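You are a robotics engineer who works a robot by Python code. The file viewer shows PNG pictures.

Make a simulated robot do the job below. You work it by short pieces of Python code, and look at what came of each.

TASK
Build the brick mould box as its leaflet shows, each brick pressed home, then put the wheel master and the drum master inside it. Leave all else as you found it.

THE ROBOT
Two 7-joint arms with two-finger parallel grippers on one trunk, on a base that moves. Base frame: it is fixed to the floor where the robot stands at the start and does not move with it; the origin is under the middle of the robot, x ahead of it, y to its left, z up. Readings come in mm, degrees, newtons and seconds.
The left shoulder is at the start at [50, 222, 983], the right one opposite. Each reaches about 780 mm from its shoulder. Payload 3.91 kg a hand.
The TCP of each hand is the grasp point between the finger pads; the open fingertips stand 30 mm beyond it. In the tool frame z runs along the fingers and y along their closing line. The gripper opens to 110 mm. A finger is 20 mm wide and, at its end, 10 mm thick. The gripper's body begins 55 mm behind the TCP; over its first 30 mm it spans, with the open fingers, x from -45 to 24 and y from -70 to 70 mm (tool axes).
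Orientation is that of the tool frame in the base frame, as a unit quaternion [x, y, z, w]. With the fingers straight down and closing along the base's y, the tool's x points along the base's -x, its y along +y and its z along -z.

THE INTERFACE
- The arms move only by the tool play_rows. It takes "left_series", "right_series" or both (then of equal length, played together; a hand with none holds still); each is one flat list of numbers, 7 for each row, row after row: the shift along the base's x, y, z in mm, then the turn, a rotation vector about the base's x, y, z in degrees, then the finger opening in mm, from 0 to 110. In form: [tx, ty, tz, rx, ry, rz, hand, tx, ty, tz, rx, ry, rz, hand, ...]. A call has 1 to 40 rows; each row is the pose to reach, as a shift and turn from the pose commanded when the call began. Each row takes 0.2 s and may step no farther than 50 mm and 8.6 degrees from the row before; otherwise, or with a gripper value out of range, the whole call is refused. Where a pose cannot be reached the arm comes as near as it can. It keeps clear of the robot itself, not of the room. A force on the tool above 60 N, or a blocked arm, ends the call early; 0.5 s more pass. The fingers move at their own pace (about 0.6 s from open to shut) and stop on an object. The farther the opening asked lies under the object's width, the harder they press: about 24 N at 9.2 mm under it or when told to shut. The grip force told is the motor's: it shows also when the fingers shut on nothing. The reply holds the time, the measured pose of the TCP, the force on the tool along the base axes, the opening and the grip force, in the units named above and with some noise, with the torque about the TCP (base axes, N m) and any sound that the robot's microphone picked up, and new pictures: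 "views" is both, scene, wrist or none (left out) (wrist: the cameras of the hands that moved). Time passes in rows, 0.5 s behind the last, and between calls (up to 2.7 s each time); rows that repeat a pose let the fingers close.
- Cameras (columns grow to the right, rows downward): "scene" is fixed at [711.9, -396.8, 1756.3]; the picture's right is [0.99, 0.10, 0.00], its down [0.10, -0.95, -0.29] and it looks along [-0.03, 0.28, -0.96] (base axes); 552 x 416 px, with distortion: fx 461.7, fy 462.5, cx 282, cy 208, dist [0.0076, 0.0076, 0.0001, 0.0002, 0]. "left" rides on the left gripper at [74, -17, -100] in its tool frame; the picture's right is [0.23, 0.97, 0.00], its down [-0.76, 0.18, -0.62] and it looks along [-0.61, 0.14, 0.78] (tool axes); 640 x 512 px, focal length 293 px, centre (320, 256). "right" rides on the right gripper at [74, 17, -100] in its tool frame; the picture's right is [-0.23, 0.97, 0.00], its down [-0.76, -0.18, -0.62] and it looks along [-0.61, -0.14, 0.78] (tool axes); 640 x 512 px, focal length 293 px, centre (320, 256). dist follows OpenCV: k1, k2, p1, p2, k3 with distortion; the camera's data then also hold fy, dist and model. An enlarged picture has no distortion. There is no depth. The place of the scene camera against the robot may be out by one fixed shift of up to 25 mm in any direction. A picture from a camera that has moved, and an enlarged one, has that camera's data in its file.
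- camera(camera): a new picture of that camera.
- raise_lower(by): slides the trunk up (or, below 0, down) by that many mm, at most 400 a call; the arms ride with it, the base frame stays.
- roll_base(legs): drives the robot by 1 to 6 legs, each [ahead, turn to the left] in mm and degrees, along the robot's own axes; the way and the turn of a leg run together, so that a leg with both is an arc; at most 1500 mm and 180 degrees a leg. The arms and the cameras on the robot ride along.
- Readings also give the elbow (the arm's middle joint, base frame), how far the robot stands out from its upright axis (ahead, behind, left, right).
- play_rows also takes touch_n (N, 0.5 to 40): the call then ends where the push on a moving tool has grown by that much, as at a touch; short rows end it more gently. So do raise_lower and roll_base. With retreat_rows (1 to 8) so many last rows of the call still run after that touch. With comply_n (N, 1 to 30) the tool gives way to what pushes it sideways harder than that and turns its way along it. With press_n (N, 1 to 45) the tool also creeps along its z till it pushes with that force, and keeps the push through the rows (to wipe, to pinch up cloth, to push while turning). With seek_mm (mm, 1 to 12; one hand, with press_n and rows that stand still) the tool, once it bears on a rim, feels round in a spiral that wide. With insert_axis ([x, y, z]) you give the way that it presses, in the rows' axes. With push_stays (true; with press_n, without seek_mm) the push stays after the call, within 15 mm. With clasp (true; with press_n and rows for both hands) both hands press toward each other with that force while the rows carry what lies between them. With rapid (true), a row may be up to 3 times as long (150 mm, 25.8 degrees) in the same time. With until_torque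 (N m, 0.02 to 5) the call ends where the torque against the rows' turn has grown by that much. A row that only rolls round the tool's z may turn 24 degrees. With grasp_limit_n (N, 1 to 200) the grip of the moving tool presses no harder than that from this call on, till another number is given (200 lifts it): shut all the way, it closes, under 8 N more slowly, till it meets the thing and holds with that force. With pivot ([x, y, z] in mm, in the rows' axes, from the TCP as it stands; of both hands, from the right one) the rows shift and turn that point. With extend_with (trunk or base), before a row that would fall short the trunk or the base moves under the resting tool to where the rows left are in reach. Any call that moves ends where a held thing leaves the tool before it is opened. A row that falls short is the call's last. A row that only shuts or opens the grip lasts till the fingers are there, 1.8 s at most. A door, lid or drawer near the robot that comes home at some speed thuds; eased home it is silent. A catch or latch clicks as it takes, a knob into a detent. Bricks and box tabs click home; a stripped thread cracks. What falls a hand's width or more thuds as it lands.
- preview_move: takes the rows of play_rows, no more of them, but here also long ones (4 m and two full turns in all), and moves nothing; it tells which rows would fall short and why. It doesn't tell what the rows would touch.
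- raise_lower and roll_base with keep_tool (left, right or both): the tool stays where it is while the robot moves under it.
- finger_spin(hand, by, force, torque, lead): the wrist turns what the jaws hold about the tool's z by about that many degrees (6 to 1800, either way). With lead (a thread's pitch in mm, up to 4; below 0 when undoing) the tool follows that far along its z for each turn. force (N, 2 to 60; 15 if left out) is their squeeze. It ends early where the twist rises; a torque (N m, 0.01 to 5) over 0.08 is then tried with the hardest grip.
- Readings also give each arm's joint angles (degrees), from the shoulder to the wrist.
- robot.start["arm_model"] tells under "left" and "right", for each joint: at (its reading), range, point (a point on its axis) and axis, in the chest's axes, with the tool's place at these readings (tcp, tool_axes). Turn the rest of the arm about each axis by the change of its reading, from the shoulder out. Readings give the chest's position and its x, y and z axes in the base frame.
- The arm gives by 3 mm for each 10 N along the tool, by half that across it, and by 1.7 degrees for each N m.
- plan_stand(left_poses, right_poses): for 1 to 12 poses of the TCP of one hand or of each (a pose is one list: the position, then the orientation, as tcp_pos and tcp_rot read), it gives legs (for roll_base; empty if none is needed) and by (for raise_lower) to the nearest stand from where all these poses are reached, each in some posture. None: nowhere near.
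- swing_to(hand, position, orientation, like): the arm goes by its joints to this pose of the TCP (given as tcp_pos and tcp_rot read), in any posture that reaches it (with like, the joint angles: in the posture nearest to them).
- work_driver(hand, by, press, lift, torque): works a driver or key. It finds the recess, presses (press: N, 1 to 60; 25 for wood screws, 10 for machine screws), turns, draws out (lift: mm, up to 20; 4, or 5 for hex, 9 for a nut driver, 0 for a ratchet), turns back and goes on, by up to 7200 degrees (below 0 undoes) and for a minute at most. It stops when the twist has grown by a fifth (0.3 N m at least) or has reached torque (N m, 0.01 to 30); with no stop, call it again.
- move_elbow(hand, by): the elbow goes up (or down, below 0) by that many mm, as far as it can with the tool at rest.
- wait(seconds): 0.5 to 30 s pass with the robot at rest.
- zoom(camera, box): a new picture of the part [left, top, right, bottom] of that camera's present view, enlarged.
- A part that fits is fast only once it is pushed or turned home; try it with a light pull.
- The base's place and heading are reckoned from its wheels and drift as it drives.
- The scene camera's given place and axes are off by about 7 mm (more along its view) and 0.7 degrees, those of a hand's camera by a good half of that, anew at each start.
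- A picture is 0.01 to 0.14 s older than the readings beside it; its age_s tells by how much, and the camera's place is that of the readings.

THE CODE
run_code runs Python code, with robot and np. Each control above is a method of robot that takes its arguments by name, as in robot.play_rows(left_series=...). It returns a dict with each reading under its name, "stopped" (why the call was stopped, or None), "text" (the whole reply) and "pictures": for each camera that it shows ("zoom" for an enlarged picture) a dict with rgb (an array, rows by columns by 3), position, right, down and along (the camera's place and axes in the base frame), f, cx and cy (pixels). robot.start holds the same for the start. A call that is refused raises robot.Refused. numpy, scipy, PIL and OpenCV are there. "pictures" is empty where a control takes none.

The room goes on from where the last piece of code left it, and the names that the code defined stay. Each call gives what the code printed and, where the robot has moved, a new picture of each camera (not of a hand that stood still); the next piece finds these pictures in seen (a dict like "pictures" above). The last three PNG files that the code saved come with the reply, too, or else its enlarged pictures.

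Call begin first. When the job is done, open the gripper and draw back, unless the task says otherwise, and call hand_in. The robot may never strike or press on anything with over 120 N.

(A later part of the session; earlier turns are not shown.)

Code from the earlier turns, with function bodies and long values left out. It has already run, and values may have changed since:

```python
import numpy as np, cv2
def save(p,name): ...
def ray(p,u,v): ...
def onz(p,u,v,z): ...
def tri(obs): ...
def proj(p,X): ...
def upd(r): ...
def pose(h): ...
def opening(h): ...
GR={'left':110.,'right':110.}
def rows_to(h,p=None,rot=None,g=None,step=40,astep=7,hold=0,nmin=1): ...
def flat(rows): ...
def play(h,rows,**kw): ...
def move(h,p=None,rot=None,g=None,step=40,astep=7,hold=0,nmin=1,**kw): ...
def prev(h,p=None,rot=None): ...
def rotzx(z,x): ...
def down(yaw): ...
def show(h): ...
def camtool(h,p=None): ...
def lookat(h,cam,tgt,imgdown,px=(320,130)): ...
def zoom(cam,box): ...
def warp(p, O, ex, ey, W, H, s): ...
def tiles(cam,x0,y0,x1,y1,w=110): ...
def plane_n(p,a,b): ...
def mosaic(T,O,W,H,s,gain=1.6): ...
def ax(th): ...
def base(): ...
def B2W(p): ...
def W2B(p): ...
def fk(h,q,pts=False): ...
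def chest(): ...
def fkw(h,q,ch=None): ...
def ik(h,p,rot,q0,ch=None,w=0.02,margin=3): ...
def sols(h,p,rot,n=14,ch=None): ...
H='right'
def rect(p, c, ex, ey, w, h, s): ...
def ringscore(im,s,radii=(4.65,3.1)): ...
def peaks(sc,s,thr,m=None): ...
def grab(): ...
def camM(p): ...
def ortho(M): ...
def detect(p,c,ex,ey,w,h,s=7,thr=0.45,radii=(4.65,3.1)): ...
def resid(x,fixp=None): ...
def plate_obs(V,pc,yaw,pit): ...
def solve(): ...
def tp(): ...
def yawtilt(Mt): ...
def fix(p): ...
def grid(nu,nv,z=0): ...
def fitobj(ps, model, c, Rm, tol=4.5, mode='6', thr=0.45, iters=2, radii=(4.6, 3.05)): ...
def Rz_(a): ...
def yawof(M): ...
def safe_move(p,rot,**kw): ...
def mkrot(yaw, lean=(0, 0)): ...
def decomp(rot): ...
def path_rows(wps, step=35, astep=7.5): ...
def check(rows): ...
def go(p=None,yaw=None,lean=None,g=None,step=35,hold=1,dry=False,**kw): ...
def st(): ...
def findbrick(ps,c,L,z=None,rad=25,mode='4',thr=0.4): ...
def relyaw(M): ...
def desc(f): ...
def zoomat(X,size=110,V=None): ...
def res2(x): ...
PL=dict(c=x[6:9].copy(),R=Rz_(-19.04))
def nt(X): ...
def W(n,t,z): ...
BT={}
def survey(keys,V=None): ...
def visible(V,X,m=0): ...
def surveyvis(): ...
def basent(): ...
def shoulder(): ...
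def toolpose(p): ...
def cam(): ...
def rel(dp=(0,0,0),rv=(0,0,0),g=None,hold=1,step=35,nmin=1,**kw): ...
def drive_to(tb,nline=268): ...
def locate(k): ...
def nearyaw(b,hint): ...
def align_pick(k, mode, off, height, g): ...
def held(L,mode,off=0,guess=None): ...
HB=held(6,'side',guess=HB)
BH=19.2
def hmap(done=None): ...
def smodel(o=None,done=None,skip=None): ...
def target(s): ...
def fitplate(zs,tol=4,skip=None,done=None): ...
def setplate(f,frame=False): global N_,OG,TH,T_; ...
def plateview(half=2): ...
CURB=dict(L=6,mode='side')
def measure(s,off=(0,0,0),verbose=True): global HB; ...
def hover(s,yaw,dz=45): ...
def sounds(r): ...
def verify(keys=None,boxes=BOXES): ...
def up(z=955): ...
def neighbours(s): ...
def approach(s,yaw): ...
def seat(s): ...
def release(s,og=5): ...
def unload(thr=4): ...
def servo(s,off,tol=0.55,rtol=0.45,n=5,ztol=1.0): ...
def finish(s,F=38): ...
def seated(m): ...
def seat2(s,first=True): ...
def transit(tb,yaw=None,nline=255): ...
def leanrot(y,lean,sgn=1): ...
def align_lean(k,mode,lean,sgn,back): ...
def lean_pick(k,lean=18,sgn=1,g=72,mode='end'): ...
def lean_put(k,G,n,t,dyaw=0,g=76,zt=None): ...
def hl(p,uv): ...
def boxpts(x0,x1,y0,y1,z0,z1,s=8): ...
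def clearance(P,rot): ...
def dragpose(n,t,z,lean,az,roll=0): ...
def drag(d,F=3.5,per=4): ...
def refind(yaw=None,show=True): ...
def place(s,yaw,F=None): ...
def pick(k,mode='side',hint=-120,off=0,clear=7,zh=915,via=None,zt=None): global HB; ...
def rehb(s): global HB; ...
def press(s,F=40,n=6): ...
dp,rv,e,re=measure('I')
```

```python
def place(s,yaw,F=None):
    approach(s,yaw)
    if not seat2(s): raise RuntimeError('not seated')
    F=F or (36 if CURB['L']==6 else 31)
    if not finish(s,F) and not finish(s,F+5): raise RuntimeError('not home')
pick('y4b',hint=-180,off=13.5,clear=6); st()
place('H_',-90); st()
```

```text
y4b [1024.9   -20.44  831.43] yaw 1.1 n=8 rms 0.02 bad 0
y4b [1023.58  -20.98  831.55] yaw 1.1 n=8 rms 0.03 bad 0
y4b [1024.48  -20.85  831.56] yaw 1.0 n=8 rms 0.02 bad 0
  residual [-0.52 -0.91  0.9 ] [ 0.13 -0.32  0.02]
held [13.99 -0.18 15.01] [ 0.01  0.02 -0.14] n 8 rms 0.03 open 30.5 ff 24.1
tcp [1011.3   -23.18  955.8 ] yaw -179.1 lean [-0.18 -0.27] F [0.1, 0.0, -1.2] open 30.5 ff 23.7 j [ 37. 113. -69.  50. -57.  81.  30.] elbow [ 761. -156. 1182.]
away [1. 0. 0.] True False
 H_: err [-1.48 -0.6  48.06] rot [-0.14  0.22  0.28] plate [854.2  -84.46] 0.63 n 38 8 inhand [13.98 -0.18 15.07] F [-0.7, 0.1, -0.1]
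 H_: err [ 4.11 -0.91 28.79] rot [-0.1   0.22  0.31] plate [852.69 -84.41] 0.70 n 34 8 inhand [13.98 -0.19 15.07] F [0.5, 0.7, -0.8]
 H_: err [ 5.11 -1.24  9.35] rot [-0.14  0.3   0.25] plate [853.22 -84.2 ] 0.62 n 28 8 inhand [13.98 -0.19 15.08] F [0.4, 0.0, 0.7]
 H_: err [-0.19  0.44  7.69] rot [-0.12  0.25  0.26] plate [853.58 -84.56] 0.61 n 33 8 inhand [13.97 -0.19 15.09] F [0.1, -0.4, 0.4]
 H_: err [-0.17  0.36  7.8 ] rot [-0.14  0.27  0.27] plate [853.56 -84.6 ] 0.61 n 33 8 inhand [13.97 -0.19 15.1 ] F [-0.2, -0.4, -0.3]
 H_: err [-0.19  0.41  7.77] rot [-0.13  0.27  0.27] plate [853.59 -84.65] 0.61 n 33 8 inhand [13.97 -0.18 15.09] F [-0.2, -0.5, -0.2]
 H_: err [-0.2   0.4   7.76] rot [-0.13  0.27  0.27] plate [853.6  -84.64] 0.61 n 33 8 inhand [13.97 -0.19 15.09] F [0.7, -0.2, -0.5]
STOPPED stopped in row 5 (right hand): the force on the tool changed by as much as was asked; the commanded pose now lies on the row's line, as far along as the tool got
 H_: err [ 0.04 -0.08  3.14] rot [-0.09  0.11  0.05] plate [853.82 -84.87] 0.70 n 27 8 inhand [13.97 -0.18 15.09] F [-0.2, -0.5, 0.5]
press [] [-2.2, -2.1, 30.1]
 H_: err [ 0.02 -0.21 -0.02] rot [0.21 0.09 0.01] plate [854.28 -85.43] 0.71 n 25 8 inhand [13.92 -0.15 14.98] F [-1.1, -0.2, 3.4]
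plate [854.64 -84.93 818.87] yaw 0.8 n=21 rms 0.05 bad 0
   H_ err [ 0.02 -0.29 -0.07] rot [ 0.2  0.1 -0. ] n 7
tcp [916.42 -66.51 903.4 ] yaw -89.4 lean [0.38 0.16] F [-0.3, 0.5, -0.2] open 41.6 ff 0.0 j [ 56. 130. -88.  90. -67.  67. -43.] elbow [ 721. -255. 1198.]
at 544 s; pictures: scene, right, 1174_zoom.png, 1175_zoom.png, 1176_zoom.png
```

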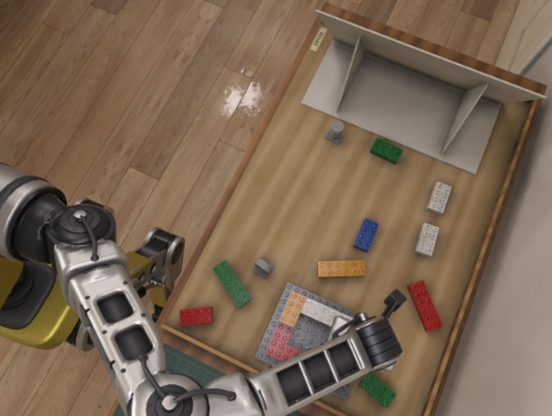

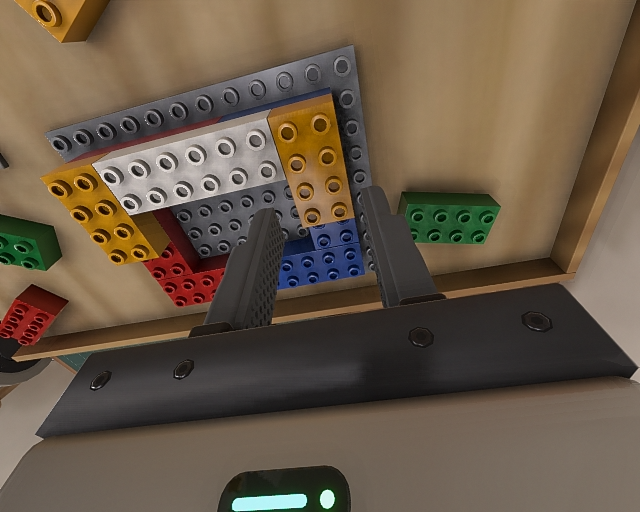

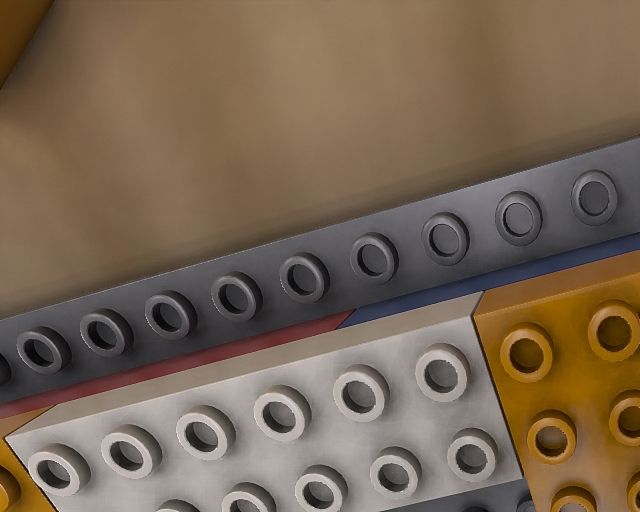

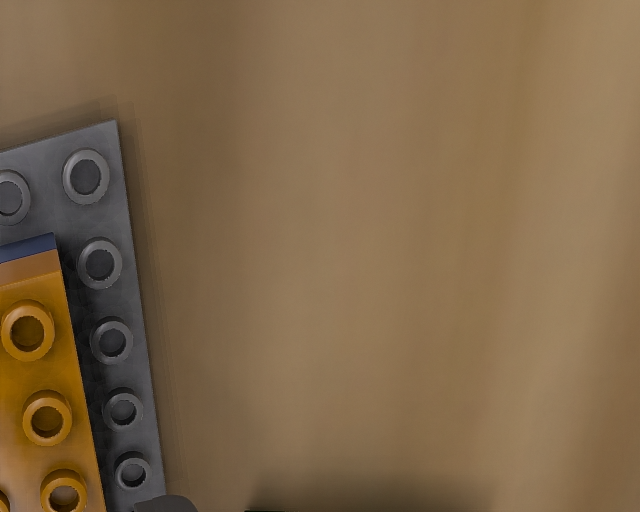

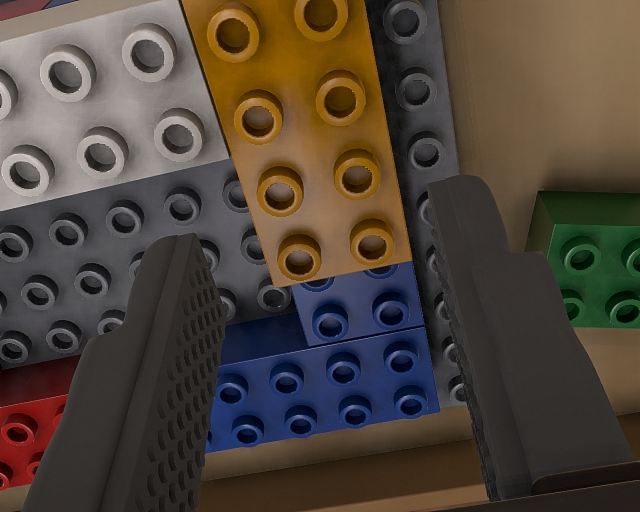

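```python
def play(h,rows,**kw):
    r=upd(robot.play_rows(**{h+'_series':flat(rows)},**kw)); GR[h]=rows[-1][6]
    if r['stopped']: print('STOPPED',r['stopped'][:70])
    for l in r['text'].split('\n'):
        if 'heard' in l: print('   >>',l)
    return r
def toppress(s,along=0,F=42,yaw=None):
    tg,ty,L=target(s); d=np.array([1.,0,0]) if ty==0 else np.array([0,1.,0])
    p=PL['c']+PL['R']@(tg+d*along)+[0,0,30]
    zsafe=PL['c'][2]+hmap().max()*BH+30+12
    if pose(H)[0][2]<zsafe: rel([0,0,zsafe-pose(H)[0][2]])
    go(np.r_[p[:2],max(zsafe,pose(H)[0][2])],yaw,(0,0),g=0,hold=2); go(p+[0,0,6])
    r=rel([0,0,-12],nmin=6,touch_n=4); z0=pose(H)[0][2]
    r=play(H,[[0,0,0,0,0,0,0]]*8,press_n=F); print('toppress',s,r[H+'_contact_force'],'z',z0-p[2],pose(H)[0][2]-p[2])
    unload(); rel([0,0,20])
toppress('H_',8); rel([0,0,15],g=60,hold=2); verify(['G','I','H_'])
```

```text
STOPPED stopped in row 5 (right hand): the force on the tool changed by as muc
   >> heard: click
toppress H_ [-3.3, 0.1, 40.9] z 0.22858628792391755 -0.27141371207608245
plate [853.63 -84.52 818.38] yaw 0.7 n=29 rms 0.04 bad 0
   G not seen
   I err [-0.02 -0.13  0.02] rot [0.15 0.17 0.03] n 6
   H_ err [-0.02 -0.13 -0.36] rot [-0.44  0.02  0.01] n 8
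at 552 s; pictures: scene, right, 1189_zoom.png, 1190_zoom.png, 1191_zoom.png
```

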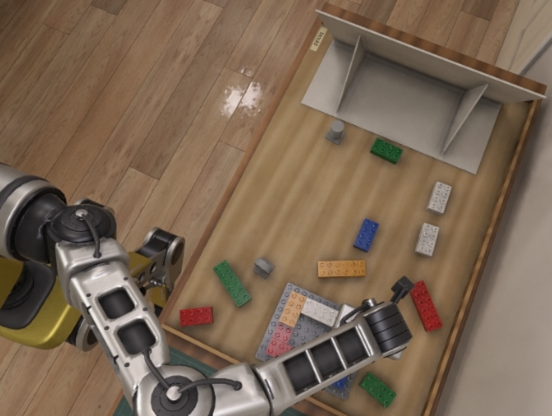

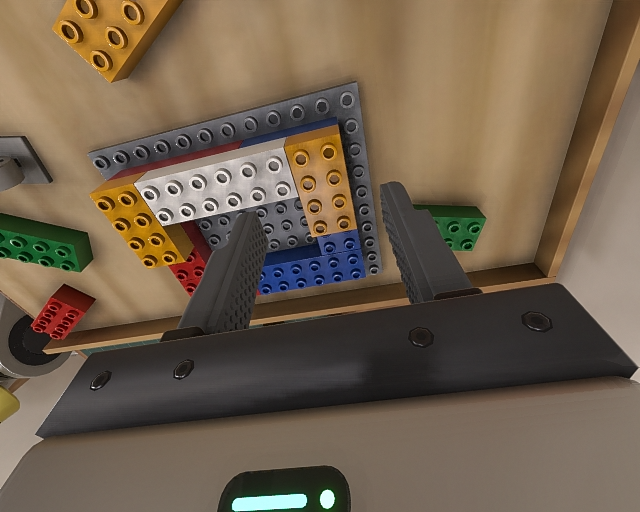

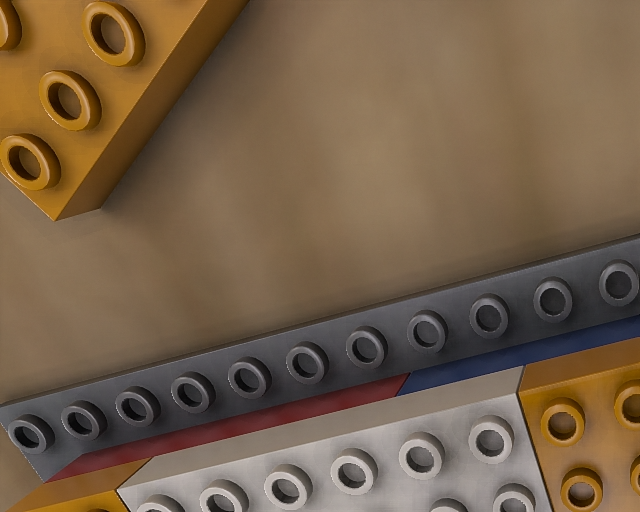

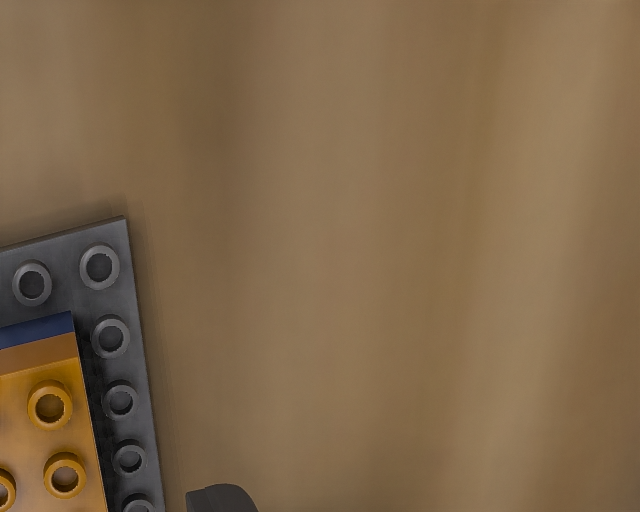

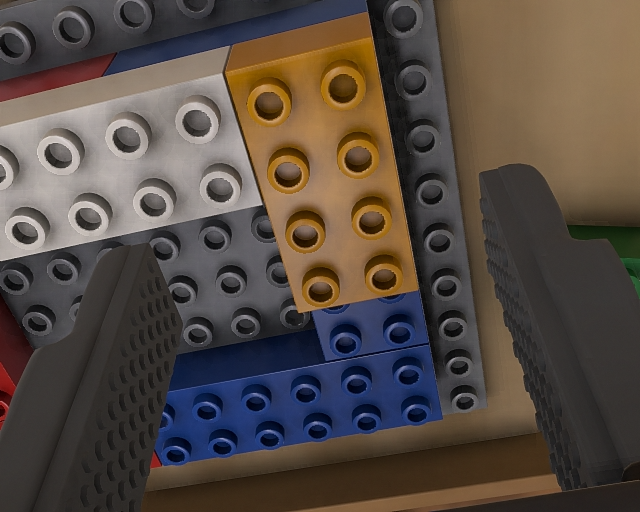

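```python
CLICK={}
def finish(s,F=38):
    e,re,snd=press(s,F); CLICK[s]=CLICK.get(s,False) or bool(snd)
    if abs(e[2])<0.7 and np.abs(re).max()<0.9: release(s); return True
    print('NOT HOME'); return False
def place(s,yaw,F=None,along=0):
    approach(s,yaw)
    if not seat2(s): raise RuntimeError('not seated')
    F=F or (37 if CURB['L']==6 else 33)
    if not finish(s,F) and not finish(s,F+5): raise RuntimeError('not home')
    if not CLICK[s]: print('no click yet'); toppress(s,along); rel([0,0,15],g=60,hold=2); verify([s])
transit(40,-90)
pick('w4a',hint=-90,clear=6); st()
transit(-270,-90); refind(-90)
place('J',-90); st()
```

```text
base (array([253.55,  40.15]), np.float64(90.21819255131402)) None shoulder [ 475.99   91.46 1099.58]
tcp [785.9  190.64 966.5 ] yaw -92.3 lean [0. 0.] F [0.6, 0.4, 0.3] open 60.1 ff 0.0 j [ 49. 139. -68. 119. -66.  70. -16.] elbow [ 684.  -62. 1244.]
w4a [977.35 292.26 831.46] yaw -88.1 n=8 rms 0.01 bad 0
w4a [975.41 291.31 831.86] yaw -88.0 n=8 rms 0.02 bad 0
w4a [977.46 291.32 831.02] yaw -88.0 n=8 rms 0.03 bad 0
  residual [ 0.78 -0.45 -0.2 ] [0.06 0.07 0.09]
held [-0.25 -0.16 15.19] [ 0.08 -0.23 -0.1 ] n 8 rms 0.02 open 30.8 ff 23.5
tcp [977.27 289.91 954.5 ] yaw -88.1 lean [0.16 0.03] F [-0.8, 0.0, -0.8] open 30.8 ff 24.1 j [ 30. 100. -36.  54. -80.  90. -43.] elbow [ 769.   87. 1140.]
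base (array([ 259.09, -270.97]), np.float64(89.91819255131406)) None shoulder [ 477.8  -219.09 1099.72]
tcp [ 780.95 -108.98  963.4 ] yaw -89.9 lean [-0.45 -0.25] F [-0.1, -0.4, -0.4] open 30.8 ff 24.1 j [ 47. 137. -66. 120. -66.  70. -16.] elbow [ 691. -368. 1245.]
refind best [68.   1.5 -6.   0. ] next [47.9 18.  -6.   0. ]
[854.99 -90.31 818.53] yaw 0.5 n=62 rms 0.09 bad 15
away [ 0. -1.  0.] True False
 J: err [-0.63 -0.02 48.99] rot [-0.43  0.18  0.17] plate [855.07 -89.33] 0.51 n 46 8 inhand [-0.23 -0.17 15.16] F [0.1, -0.5, 0.2]
 J: err [ 0.2  -3.03 27.92] rot [ 0.19 -0.02 -0.34] plate [855.4  -89.31] 0.41 n 40 8 inhand [-0.25 -0.18 15.18] F [-0.2, -0.3, -0.1]
 J: err [ 0.83 -1.48  9.74] rot [ 0.2   0.02 -0.36] plate [854.43 -89.77] 0.56 n 35 8 inhand [-0.26 -0.19 15.21] F [-0.1, -0.8, -0.5]
 J: err [-0.13 -0.89  7.07] rot [ 0.19 -0.03 -0.36] plate [855.78 -90.59] 0.48 n 33 8 inhand [-0.27 -0.19 15.21] F [0.3, 0.1, 0.3]
STOPPED stopped in row 4 (right hand): the force on the tool changed by as muc
 J: err [-0.48 -1.73  4.54] rot [ 0.16  0.08 -0.36] plate [853.5  -89.32] 0.52 n 31 8 inhand [-0.26 -0.18 15.19] F [0.5, 0.1, 0.8]
STOPPED stopped in row 4 (right hand): the force on the tool changed by as muc
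 J: err [-0.06 -0.19  3.49] rot [ 0.16 -0.   -0.03] plate [854.85 -87.84] 0.32 n 35 8 inhand [-0.27 -0.19 15.21] F [-0.2, 0.2, 0.4]
   >> heard: click
press ['heard: click'] [-0.8, -3.8, 31.8]
 J: err [-0.    0.02  0.05] rot [-0.44  0.13 -0.04] plate [855.48 -88.88] 0.11 n 31 8 inhand [-0.22 -0.12 14.85] F [0.6, -0.4, 2.3]
plate [855.26 -88.97 818.94] yaw 0.1 n=28 rms 0.05 bad 0
   J err [ 0.    0.02 -0.08] rot [-0.18 -0.06 -0.06] n 8
tcp [ 789.56 -121.42  903.3 ] yaw -89.9 lean [0.29 0.22] F [-0.2, -0.5, 0.5] open 41.9 ff 0.1 j [ 49. 134. -78. 120. -74.  61. -15.] elbow [ 704. -363. 1230.]
at 585 s; pictures: scene, right, left, a.png
```

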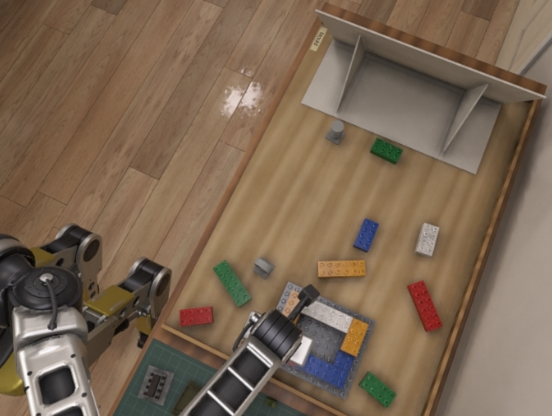

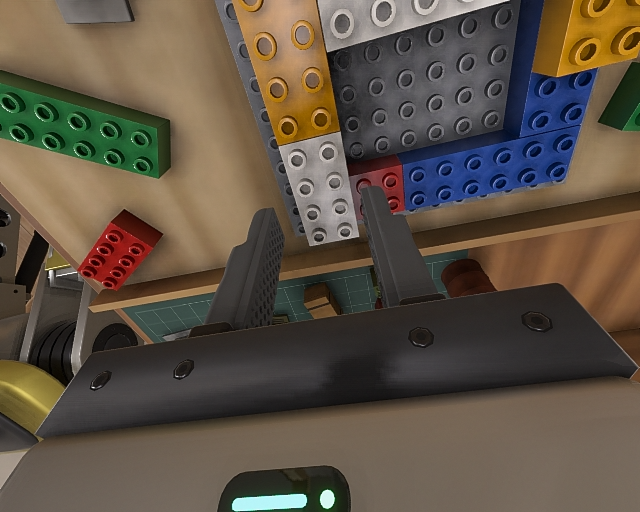

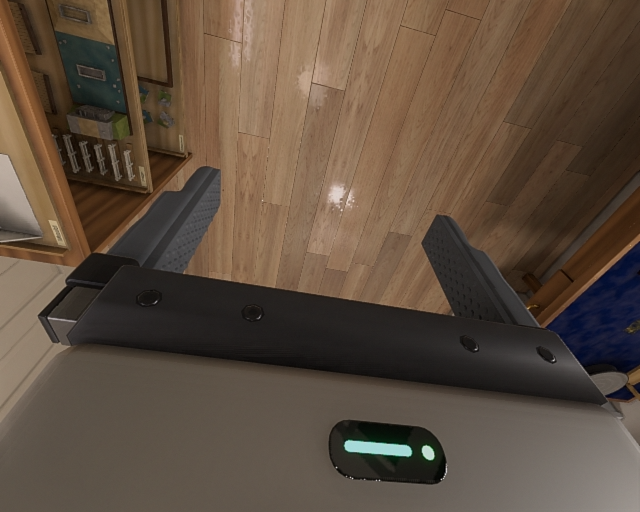

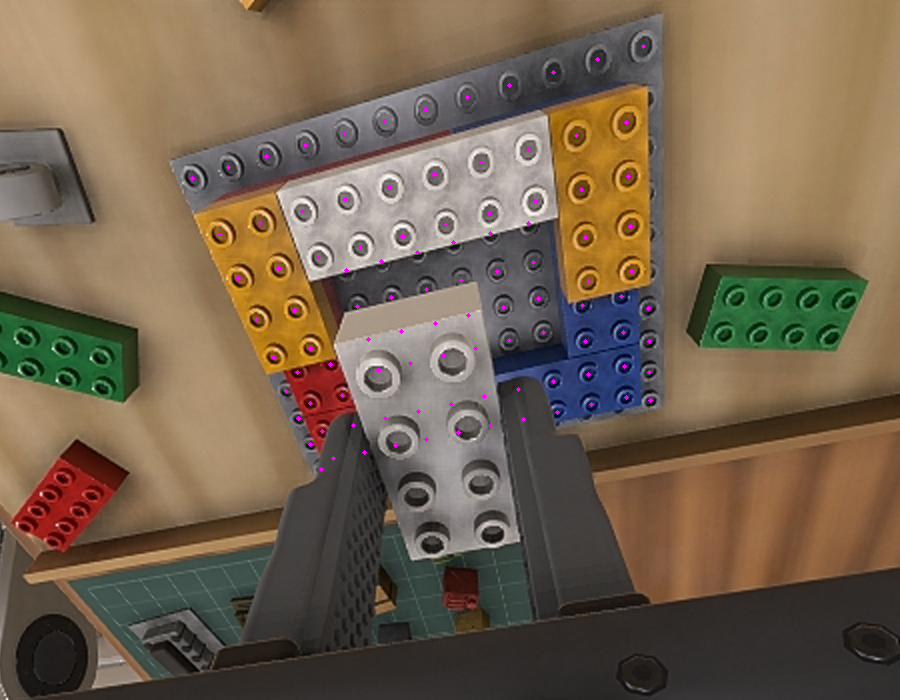

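```python
ZT_=965
pick('y6',hint=-150,clear=6); st()
place('K',-180); st()
transit(-30,-90)
pick('w4b',hint=-85,off=-13.5,clear=6); st()
transit(-250,-90); refind(-90)
place('L',-90,F=35,along=-8); st()
```

```text
y6 [846.83  58.45 832.26] yaw 26.0 n=12 rms 0.02 bad 0
y6 [847.4   57.91 830.78] yaw 26.1 n=12 rms 0.03 bad 0
y6 [846.98  58.89 831.9 ] yaw 26.1 n=12 rms 0.03 bad 0
  residual [-0.7  -0.22  1.  ] [-0.46  0.15 -0.04]
held [ 0.35 -0.25 14.85] [-0.49 -0.15  0.07] n 12 rms 0.03 open 30.7 ff 24.0
tcp [848.31  58.73 965.1 ] yaw -154.0 lean [-0.23  0.53] F [0.4, 0.3, 0.2] open 30.7 ff 23.8 j [ 11. 107. -21.  83. -72.  83.  51.] elbow [ 766. -219. 1183.]
away [1. 0. 0.] True False
 K: err [ 0.86  0.4  47.27] rot [-0.79  0.37  0.31] plate [854.23 -89.09] 0.18 n 45 12 inhand [ 0.31 -0.24 14.95] F [1.1, 0.6, 0.9]
 K: err [ 3.45 -0.01 28.36] rot [ 0.2  -0.27 -0.2 ] plate [855.6 -87.2] 0.12 n 43 12 inhand [ 0.32 -0.24 14.94] F [0.8, -0.1, -0.2]
 K: err [ 3.85 -0.13  9.75] rot [ 0.2  -0.18 -0.16] plate [855.57 -88.88] 0.16 n 32 12 inhand [ 0.31 -0.24 14.95] F [0.4, -0.8, 0.3]
 K: err [0.07 0.45 7.65] rot [ 0.17 -0.26 -0.14] plate [855.67 -89.4 ] 0.05 n 34 12 inhand [ 0.32 -0.24 14.94] F [0.3, 0.0, -0.7]
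STOPPED stopped in row 5 (right hand): the force on the tool changed by as muc
 K: err [-0.08 -0.08  3.61] rot [ 0.15 -0.23 -0.11] plate [856.73 -89.53] 0.20 n 34 12 inhand [ 0.31 -0.24 14.95] F [-0.5, 0.0, 0.2]
   >> heard: click
press ['heard: click'] [-3.7, -1.6, 30.8]
 K: err [ 0.16 -0.14  0.22] rot [ 0.37  0.07 -0.1 ] plate [855.97 -89.84] 0.26 n 28 12 inhand [ 0.34 -0.2  12.75] F [-1.3, 0.7, 1.7]
plate [854.48 -88.21 818.35] yaw 0.2 n=22 rms 0.04 bad 1
   K err [-0.02 -0.23  0.02] rot [ 0.51  0.08 -0.13] n 11
tcp [ 856.33 -137.01  902.2 ] yaw -180.1 lean [0.52 0.33] F [-0.4, 0.1, 0.8] open 41.6 ff 0.0 j [ 39. 132. -79. 106. -62.  55.  58.] elbow [ 708. -335. 1245.]
base (array([255.46, -29.56]), np.float64(89.51819255131403)) None shoulder [ 479.31   17.13 1099.68]
tcp [779.98 122.96 965.6 ] yaw -90.7 lean [ 0.09 -0.07] F [-0.1, 0.0, -0.5] open 41.6 ff 0.0 j [ 52. 137. -66. 121. -68.  73. -13.] elbow [ 695. -140. 1231.]
w4b [987.24 189.53 831.93] yaw -85.1 n=8 rms 0.01 bad 0
w4b [987.33 189.19 831.94] yaw -85.1 n=8 rms 0.02 bad 0
w4b [988.56 189.45 831.74] yaw -85.0 n=8 rms 0.02 bad 0
  residual [-1.16 -0.96 -0.96] [-0.11 -0.04  0.23]
held [-13.04  -0.23  14.64] [-0.07 -0.01  0.14] n 8 rms 0.02 open 30.5 ff 24.1
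tcp [986.03 201.19 967.  ] yaw -85.0 lean [ 0.04 -0.16] F [0.5, 0.1, -0.5] open 30.5 ff 24.0 j [ 35. 100. -38.  53. -82.  93. -48.] elbow [ 776.    6. 1140.]
base (array([ 255.46, -249.13]), np.float64(89.01819255131403)) None shoulder [ 477.29 -202.01 1098.41]
tcp [776.9  -94.46 964.  ] yaw -90.2 lean [-0.09  0.48] F [0.4, -0.2, -0.5] open 30.5 ff 23.9 j [ 49. 138. -66. 121. -67.  71. -15.] elbow [ 689. -359. 1241.]
refind best [66.7  1.5  0.   0. ] next [49.5 16.5  0.   0. ]
[855.36 -88.72 818.6 ] yaw 0.2 n=67 rms 0.08 bad 9
away [ 1. -1.  0.] True False
 L: err [-0.5   0.61 46.01] rot [-0.22 -0.04  0.12] plate [856.14 -89.97] 0.16 n 48 8 inhand [-13.06  -0.24  14.67] F [-1.2, -0.7, 0.1]
 L: err [ 2.8  -3.42 28.11] rot [-0.22 -0.01  0.11] plate [855.54 -88.68] 0.11 n 38 8 inhand [-13.07  -0.24  14.67] F [-0.1, 0.2, -0.2]
 L: err [ 3.45 -3.    9.9 ] rot [-0.2   0.02  0.07] plate [855.12 -89.04] 0.09 n 32 8 inhand [-13.04  -0.24  14.64] F [0.0, -0.6, 0.3]
 L: err [ 1.14 -0.68  7.79] rot [-0.19  0.01  0.11] plate [854.78 -89.77] 0.14 n 36 8 inhand [-13.06  -0.24  14.66] F [0.2, -0.5, -0.5]
 L: err [0.77 0.21 7.83] rot [-0.18  0.    0.08] plate [854.9  -89.71] 0.09 n 36 8 inhand [-13.06  -0.24  14.67] F [0.3, 0.1, -0.3]
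 L: err [ 0.26 -1.16  7.75] rot [-0.19  0.01  0.08] plate [855.18 -89.12] 0.16 n 35 8 inhand [-13.07  -0.24  14.67] F [-0.9, -0.2, 0.3]
 L: err [ 0.26 -1.11  7.77] rot [-0.2   0.01  0.08] plate [855.18 -89.16] 0.16 n 35 8 inhand [-13.07  -0.24  14.67] F [1.1, 0.5, -0.5]
STOPPED stopped in row 6 (right hand): the force on the tool changed by as muc
 L: err [-0.07 -0.14  3.26] rot [-0.18  0.02  0.06] plate [855.62 -89.61] 0.14 n 33 8 inhand [-13.06  -0.24  14.67] F [-1.5, -0.4, 0.0]
press [] [-2.5, 1.9, 31.4]
 L: err [-0.07  0.23  0.33] rot [-1.43 -0.04  0.03] plate [856.21 -89.71] 0.25 n 31 8 inhand [-12.86  -0.17  12.5 ] F [0.4, -0.8, 1.2]
NOT HOME
   >> heard: click
press ['heard: click'] [-1.1, 0.0, 39.7]
 L: err [-0.08 -0.05 -0.08] rot [-0.47 -0.13  0.02] plate [855.85 -89.95] 0.30 n 30 8 inhand [-13.05  -0.13  11.95] F [1.8, 0.0, 3.7]
plate [856.35 -89.44 820.25] yaw 0.2 n=23 rms 0.05 bad 0
   L err [-0.06 -0.02  0.02] rot [-0.4  -0.1  -0.01] n 8
tcp [ 919.17 -109.56  900.5 ] yaw -89.9 lean [-0.28  0.19] F [0.3, 0.5, -0.5] open 41.5 ff 0.1 j [ 48. 122. -79.  87. -66.  67. -39.] elbow [ 739. -309. 1195.]
at 649 s; pictures: scene, right, left, a.png
```

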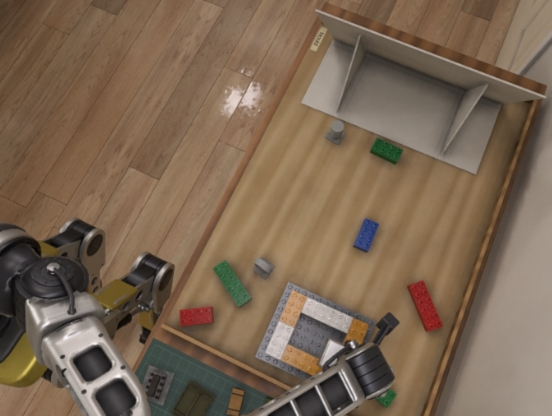

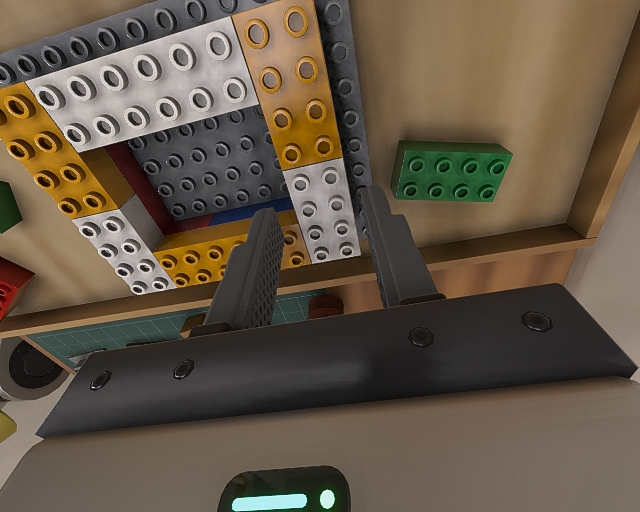

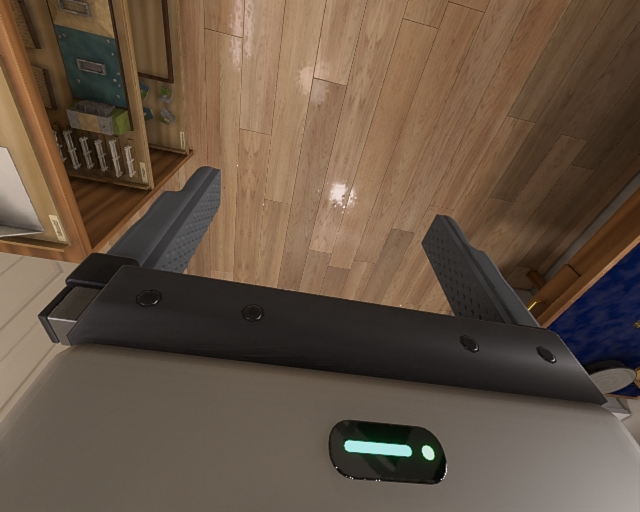

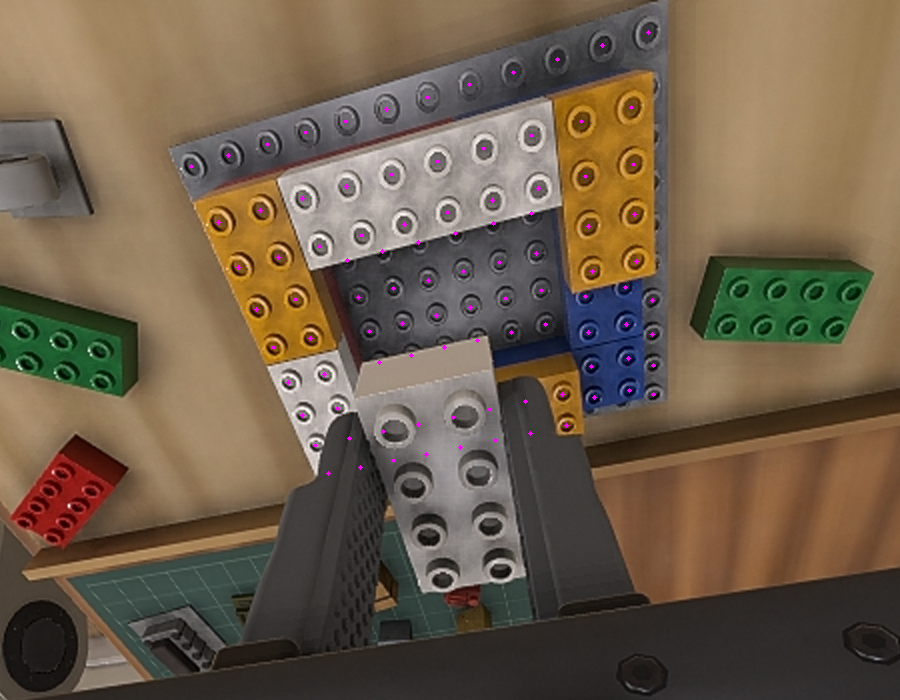

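```python
toppress('L',-12,F=43); toppress('K',0,F=43)
up(965); BT['g4b']['yaw']=-8
go(W(997,-115,965),-170,(0,0),g=46); locate('g4b')
pick('g4b',hint=-180,clear=6); st()
place('M',-180); st()
```

```text
STOPPED stopped in row 6 (right hand): the force on the tool changed by as muc
toppress L [-2.2, 0.0, 43.2] z -0.4534145264452718 -0.75341452644534
STOPPED stopped in row 5 (right hand): the force on the tool changed by as muc
toppress K [-3.0, -0.9, 43.9] z 0.3465854735546827 0.14658547355463725
g4b [ 998.47 -125.13  832.39] yaw -14.9 n=8 rms 0.03 bad 0
g4b [ 998.5  -125.68  832.3 ] yaw -14.9 n=8 rms 0.03 bad 0
g4b [ 998.35 -125.87  831.39] yaw -14.9 n=8 rms 0.03 bad 0
g4b [ 998.8  -124.86  831.39] yaw -14.9 n=8 rms 0.02 bad 0
  residual [-0.47  0.34  0.33] [0.24 0.   0.11]
held [-0.72 -0.18 14.6 ] [ 0.07 -0.27 -0.11] n 8 rms 0.02 open 30.8 ff 23.9
tcp [ 998.12 -126.49  964.2 ] yaw -195.0 lean [ 0.02 -0.34] F [0.4, 0.9, -0.6] open 30.8 ff 24.0 j [ 24. 119. -67.  59. -46.  75.  44.] elbow [ 744. -251. 1216.]
away [0. 0. 0.] False False
 M: err [ 0.19  0.08 49.63] rot [0.1  0.15 0.3 ] plate [856.97 -89.87] 0.24 n 48 8 inhand [-0.66 -0.15 14.54] F [-0.7, -0.8, -0.2]
 M: err [-0.83 -0.37 14.64] rot [ 0.07  0.29 -0.23] plate [855.86 -88.18] 0.16 n 35 8 inhand [-0.68 -0.15 14.57] F [0.2, 0.8, 0.2]
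 M: err [-0.18  0.9   8.58] rot [ 0.15  0.25 -0.26] plate [855.02 -88.3 ] 0.18 n 32 8 inhand [-0.7  -0.16 14.6 ] F [0.0, 0.1, 0.1]
 M: err [0.1  0.39 7.01] rot [ 0.15  0.28 -0.24] plate [856.05 -88.75] 0.17 n 32 8 inhand [-0.71 -0.16 14.62] F [0.7, 0.0, 0.6]
STOPPED stopped in row 4 (right hand): the force on the tool changed by as muc
 M: err [-0.09  0.    3.19] rot [ 0.1   0.26 -0.08] plate [856.34 -88.49] 0.14 n 29 8 inhand [-0.72 -0.16 14.62] F [-0.5, 0.0, -1.0]
   >> heard: click
press ['heard: click'] [-4.2, -3.4, 31.2]
 M: err [ 0.03  0.06 -0.04] rot [ 0.    0.24 -0.1 ] plate [856.21 -89.01] -0.06 n 28 8 inhand [-0.6  -0.18 13.78] F [-0.3, -1.6, 2.9]
plate [856.93 -88.01 818.59] yaw -0.1 n=19 rms 0.07 bad 0
   M err [0.42 0.42 0.19] rot [-0.37  0.4  -0.11] n 8
tcp [808.56 -43.4  920.7 ] yaw -179.9 lean [0.2  0.15] F [0.2, 0.5, -0.5] open 41.8 ff 0.0 j [ 18. 132. -58. 110. -55.  51.  69.] elbow [ 708. -252. 1280.]
at 689 s; pictures: scene, right, 1489_zoom.png, 1490_zoom.png, 1491_zoom.png
```

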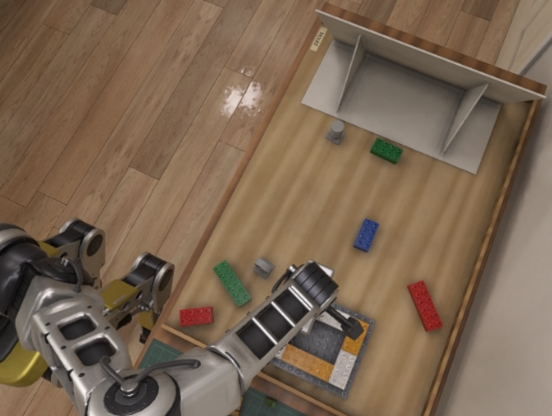

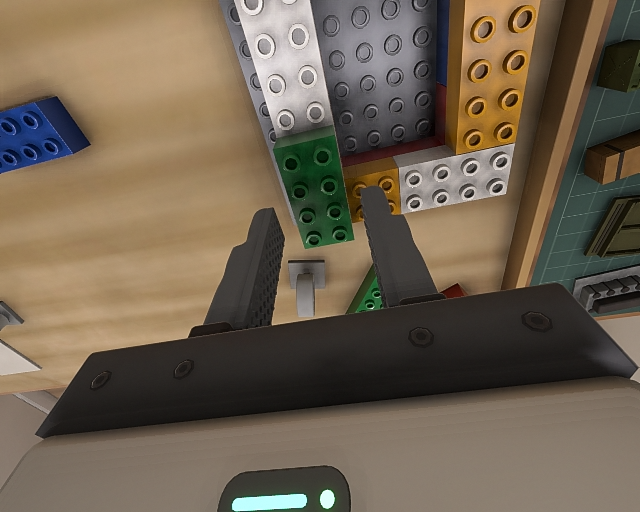

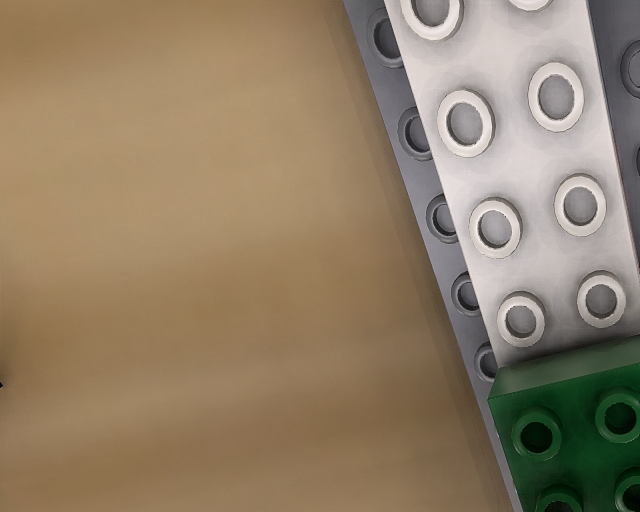

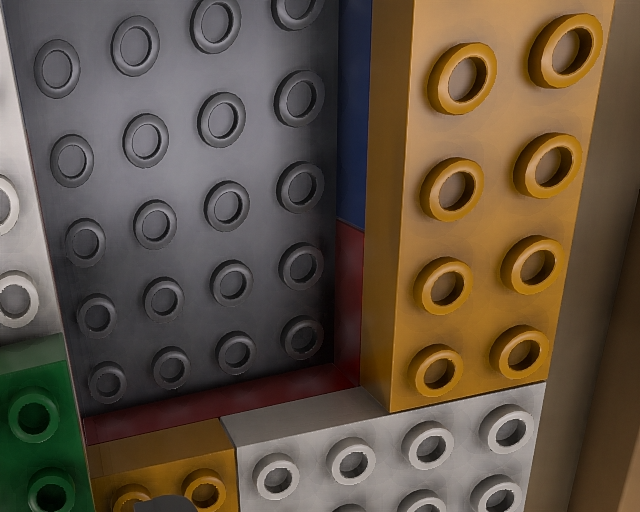

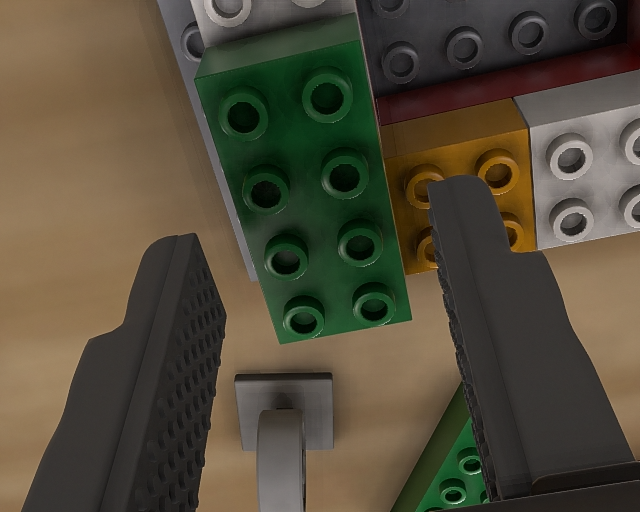

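```python
ZT_=975
def transit(tb,yaw=None,nline=255):
    up(ZT_); s=shoulder(); b,h=basent(); d=tb-b[1]
    lo=max(s[1]+70,-170,-170-d); hi=min(280,280-d)
    t=float(np.clip(s[1]+110,lo,max(lo,hi)))
    go(W(780,t,ZT_),yaw,(0,0),hold=0); drive_to(tb,nline); st()
def approach(s,yaw):
    away,nb,both=neighbours(s); print('away',away,nb,both)
    up(ZT_); hover(s,yaw,dz=48)
    if nb:
        dp,rv,e,re=measure(s,away*3.5+[0,0,28]); rel(dp,rv)
        servo(s,away*3.5+[0,0,28],tol=1.0,n=3,ztol=1.5)
        r=rel([0,0,-19],nmin=5,touch_n=4)
        if r['stopped']: measure(s); raise RuntimeError('touched beside the neighbour')
    else:
        dp,rv,e,re=measure(s,(0,0,14)); rel(dp,rv)
    return servo(s,away*0.35+[0,0,7.5],tol=0.5,n=4,ztol=1.5)
transit(-60,-60)
pick('r6b',hint=-46,clear=6); st()
transit(-220,-60); refind(-90)
place('N',-180,F=38); st()
pick('b4a',hint=-90,clear=6); st()
place('O',-90); st()
```

```text
base (array([251.1 , -55.96]), np.float64(90.61819255131405)) None shoulder [ 471.92   -2.24 1099.98]
tcp [773.44 117.36 975.3 ] yaw -58.5 lean [0.15 0.07] F [0.2, 0.1, -0.7] open 41.8 ff 0.1 j [ 50. 137. -64. 120. -67.  74. -44.] elbow [ 693. -152. 1239.]
r6b [1027.84   57.42  831.8 ] yaw -47.0 n=12 rms 0.02 bad 0
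r6b [1025.56   58.45  831.78] yaw -47.1 n=12 rms 0.02 bad 0
r6b [1028.74   58.08  831.71] yaw -47.0 n=12 rms 0.02 bad 0
  residual [-1.06  0.17 -0.57] [0.13 0.05 0.32]
held [ 0.68 -0.14 14.77] [ 0.18 -0.42 -0.17] n 12 rms 0.03 open 30.5 ff 24.6
tcp [1028.39   55.62  976.4 ] yaw -47.3 lean [-0.06  0.25] F [0.5, -0.1, 0.0] open 30.5 ff 23.7 j [  44.  109.  -64.   40.  -68.   90. -108.] elbow [ 762.  -50. 1159.]
base (array([ 254.59, -222.49]), np.float64(90.71819255131402)) None shoulder [ 475.02 -169.91 1101.01]
tcp [781.01 -57.03 974.1 ] yaw -60.0 lean [ 0.07 -0.15] F [-0.5, -0.2, -0.8] open 30.5 ff 24.6 j [ 50. 137. -65. 119. -67.  74. -45.] elbow [ 693. -320. 1239.]
refind best [53. -3. -3.  0.] next [42.4 13.5 -3.   0. ]
[854.57 -91.09 818.38] yaw -0.1 n=54 rms 0.09 bad 5
away [1. 0. 0.] True False
 N: err [-1.3  -0.2  47.55] rot [0.22 0.84 0.31] plate [856.44 -90.71] -0.23 n 47 12 inhand [ 0.64 -0.14 14.69] F [-0.6, 0.3, 0.5]
 N: err [ 3.92 -0.44 27.18] rot [-0.22 -0.39 -0.22] plate [855.22 -91.38] -0.22 n 43 12 inhand [ 0.69 -0.12 14.62] F [-0.3, 0.3, -1.0]
 N: err [ 3.79 -0.13  8.59] rot [-0.16 -0.32 -0.24] plate [855.64 -90.44] -0.21 n 33 12 inhand [ 0.68 -0.12 14.63] F [-0.1, -0.2, -0.3]
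 N: err [ 0.65 -0.43  7.42] rot [-0.2  -0.32 -0.24] plate [855.12 -90.65] -0.21 n 33 12 inhand [ 0.68 -0.12 14.63] F [0.5, 0.5, -0.1]
STOPPED stopped in row 6 (right hand): the force on the tool changed by as muc
 N: err [-0.15 -0.    3.47] rot [-0.14 -0.31  0.04] plate [855.55 -91.06] -0.44 n 30 12 inhand [ 0.69 -0.12 14.61] F [0.3, -0.5, -0.4]
   >> heard: click
press ['heard: click'] [-4.1, -0.8, 33.9]
 N: err [-0.01 -0.05 -0.07] rot [-0.02  0.11  0.07] plate [855.05 -90.25] -0.61 n 28 12 inhand [ 0.57 -0.13 12.24] F [0.9, -0.5, 1.2]
plate [855.31 -89.89 819.66] yaw -0.4 n=20 rms 0.04 bad 0
   N err [-0.17  0.11 -0.28] rot [-0.06  0.06  0.09] n 12
tcp [888.26 -44.94 921.  ] yaw -180.6 lean [ 0.85 -0.2 ] F [0.2, -0.3, 0.2] open 41.7 ff 0.1 j [ 22. 129. -68.  94. -50.  56.  52.] elbow [ 718. -228. 1263.]
b4a [868.67 141.42 832.51] yaw 90.0 n=8 rms 0.03 bad 0
b4a [869.01 143.28 831.58] yaw -90.0 n=8 rms 0.02 bad 0
b4a [868.73 141.81 831.13] yaw 90.0 n=8 rms 0.03 bad 0
  residual [-1.08 -0.15 -0.06] [-0.02  0.24 -0.19]
held [-0.03 -0.15 14.11] [ 0.15 -0.25  0.15] n 8 rms 0.02 open 30.8 ff 24.1
tcp [868.54 141.93 974.3 ] yaw -90.0 lean [0.22 0.12] F [-0.3, -0.8, 0.6] open 30.8 ff 24.1 j [-15. 111.  -1.  68. -65.  82. -20.] elbow [ 752. -123. 1194.]
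away [ 0. -1.  0.] True False
 O: err [ 0.73  0.1  47.38] rot [-0.36  0.08 -0.03] plate [854.11 -89.19] -0.36 n 44 8 inhand [-0.11 -0.14 14.15] F [-0.2, 0.4, -0.3]
 O: err [-0.36 -3.45 29.86] rot [-0.25 -0.01 -0.04] plate [854.77 -89.84] -0.37 n 37 8 inhand [-0.08 -0.14 14.1 ] F [-0.5, 0.2, 0.3]
 O: err [-0.27 -3.43 28.4 ] rot [-0.27  0.03 -0.04] plate [854.75 -89.21] -0.40 n 36 8 inhand [-0.08 -0.14 14.11] F [0.0, -0.2, -0.4]
 O: err [-1.07 -3.67  8.31] rot [-0.18  0.09 -0.06] plate [854.91 -89.69] -0.35 n 34 8 inhand [-0.09 -0.14 14.11] F [0.7, 0.1, -0.1]
 O: err [ 0.78 -0.7   8.18] rot [-0.19  0.06 -0.04] plate [855.38 -89.45] -0.34 n 36 8 inhand [-0.08 -0.14 14.11] F [0.4, -0.1, -0.5]
 O: err [-0.66  0.21  7.23] rot [-0.18  0.02 -0.01] plate [855.62 -89.89] -0.44 n 36 8 inhand [-0.1  -0.14 14.13] F [-0.4, 0.3, 0.3]
 O: err [ 0.63 -0.28  8.11] rot [-0.19  0.09 -0.03] plate [855.24 -90.54] -0.35 n 35 8 inhand [-0.1  -0.14 14.14] F [-0.9, -0.4, 0.3]
STOPPED stopped in row 5 (right hand): the force on the tool changed by as muc
 O: err [0.13 0.02 3.27] rot [-0.2   0.    0.11] plate [855.41 -89.45] -0.49 n 35 8 inhand [-0.1  -0.15 14.14] F [-1.1, -0.3, -0.7]
   >> heard: click
press ['heard: click'] [-1.0, -1.3, 32.0]
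 O: err [ 0.09  0.06 -0.08] rot [-0.27 -0.09  0.08] plate [855.48 -89.61] -0.45 n 32 8 inhand [-0.06 -0.11 13.86] F [1.7, 0.3, 1.9]
plate [855.27 -88.94 818.03] yaw -0.4 n=22 rms 0.07 bad 0
   O err [ 0.05 -0.   -0.17] rot [-0.21 -0.19  0.02] n 8
tcp [791.86 -90.46 921.6 ] yaw -90.4 lean [0.33 0.47] F [0.0, 0.4, 0.0] open 41.8 ff 0.1 j [ 45. 140. -77. 120. -68.  58. -21.] elbow [ 681. -317. 1255.]
at 752 s; pictures: scene, right, left, a.png
```

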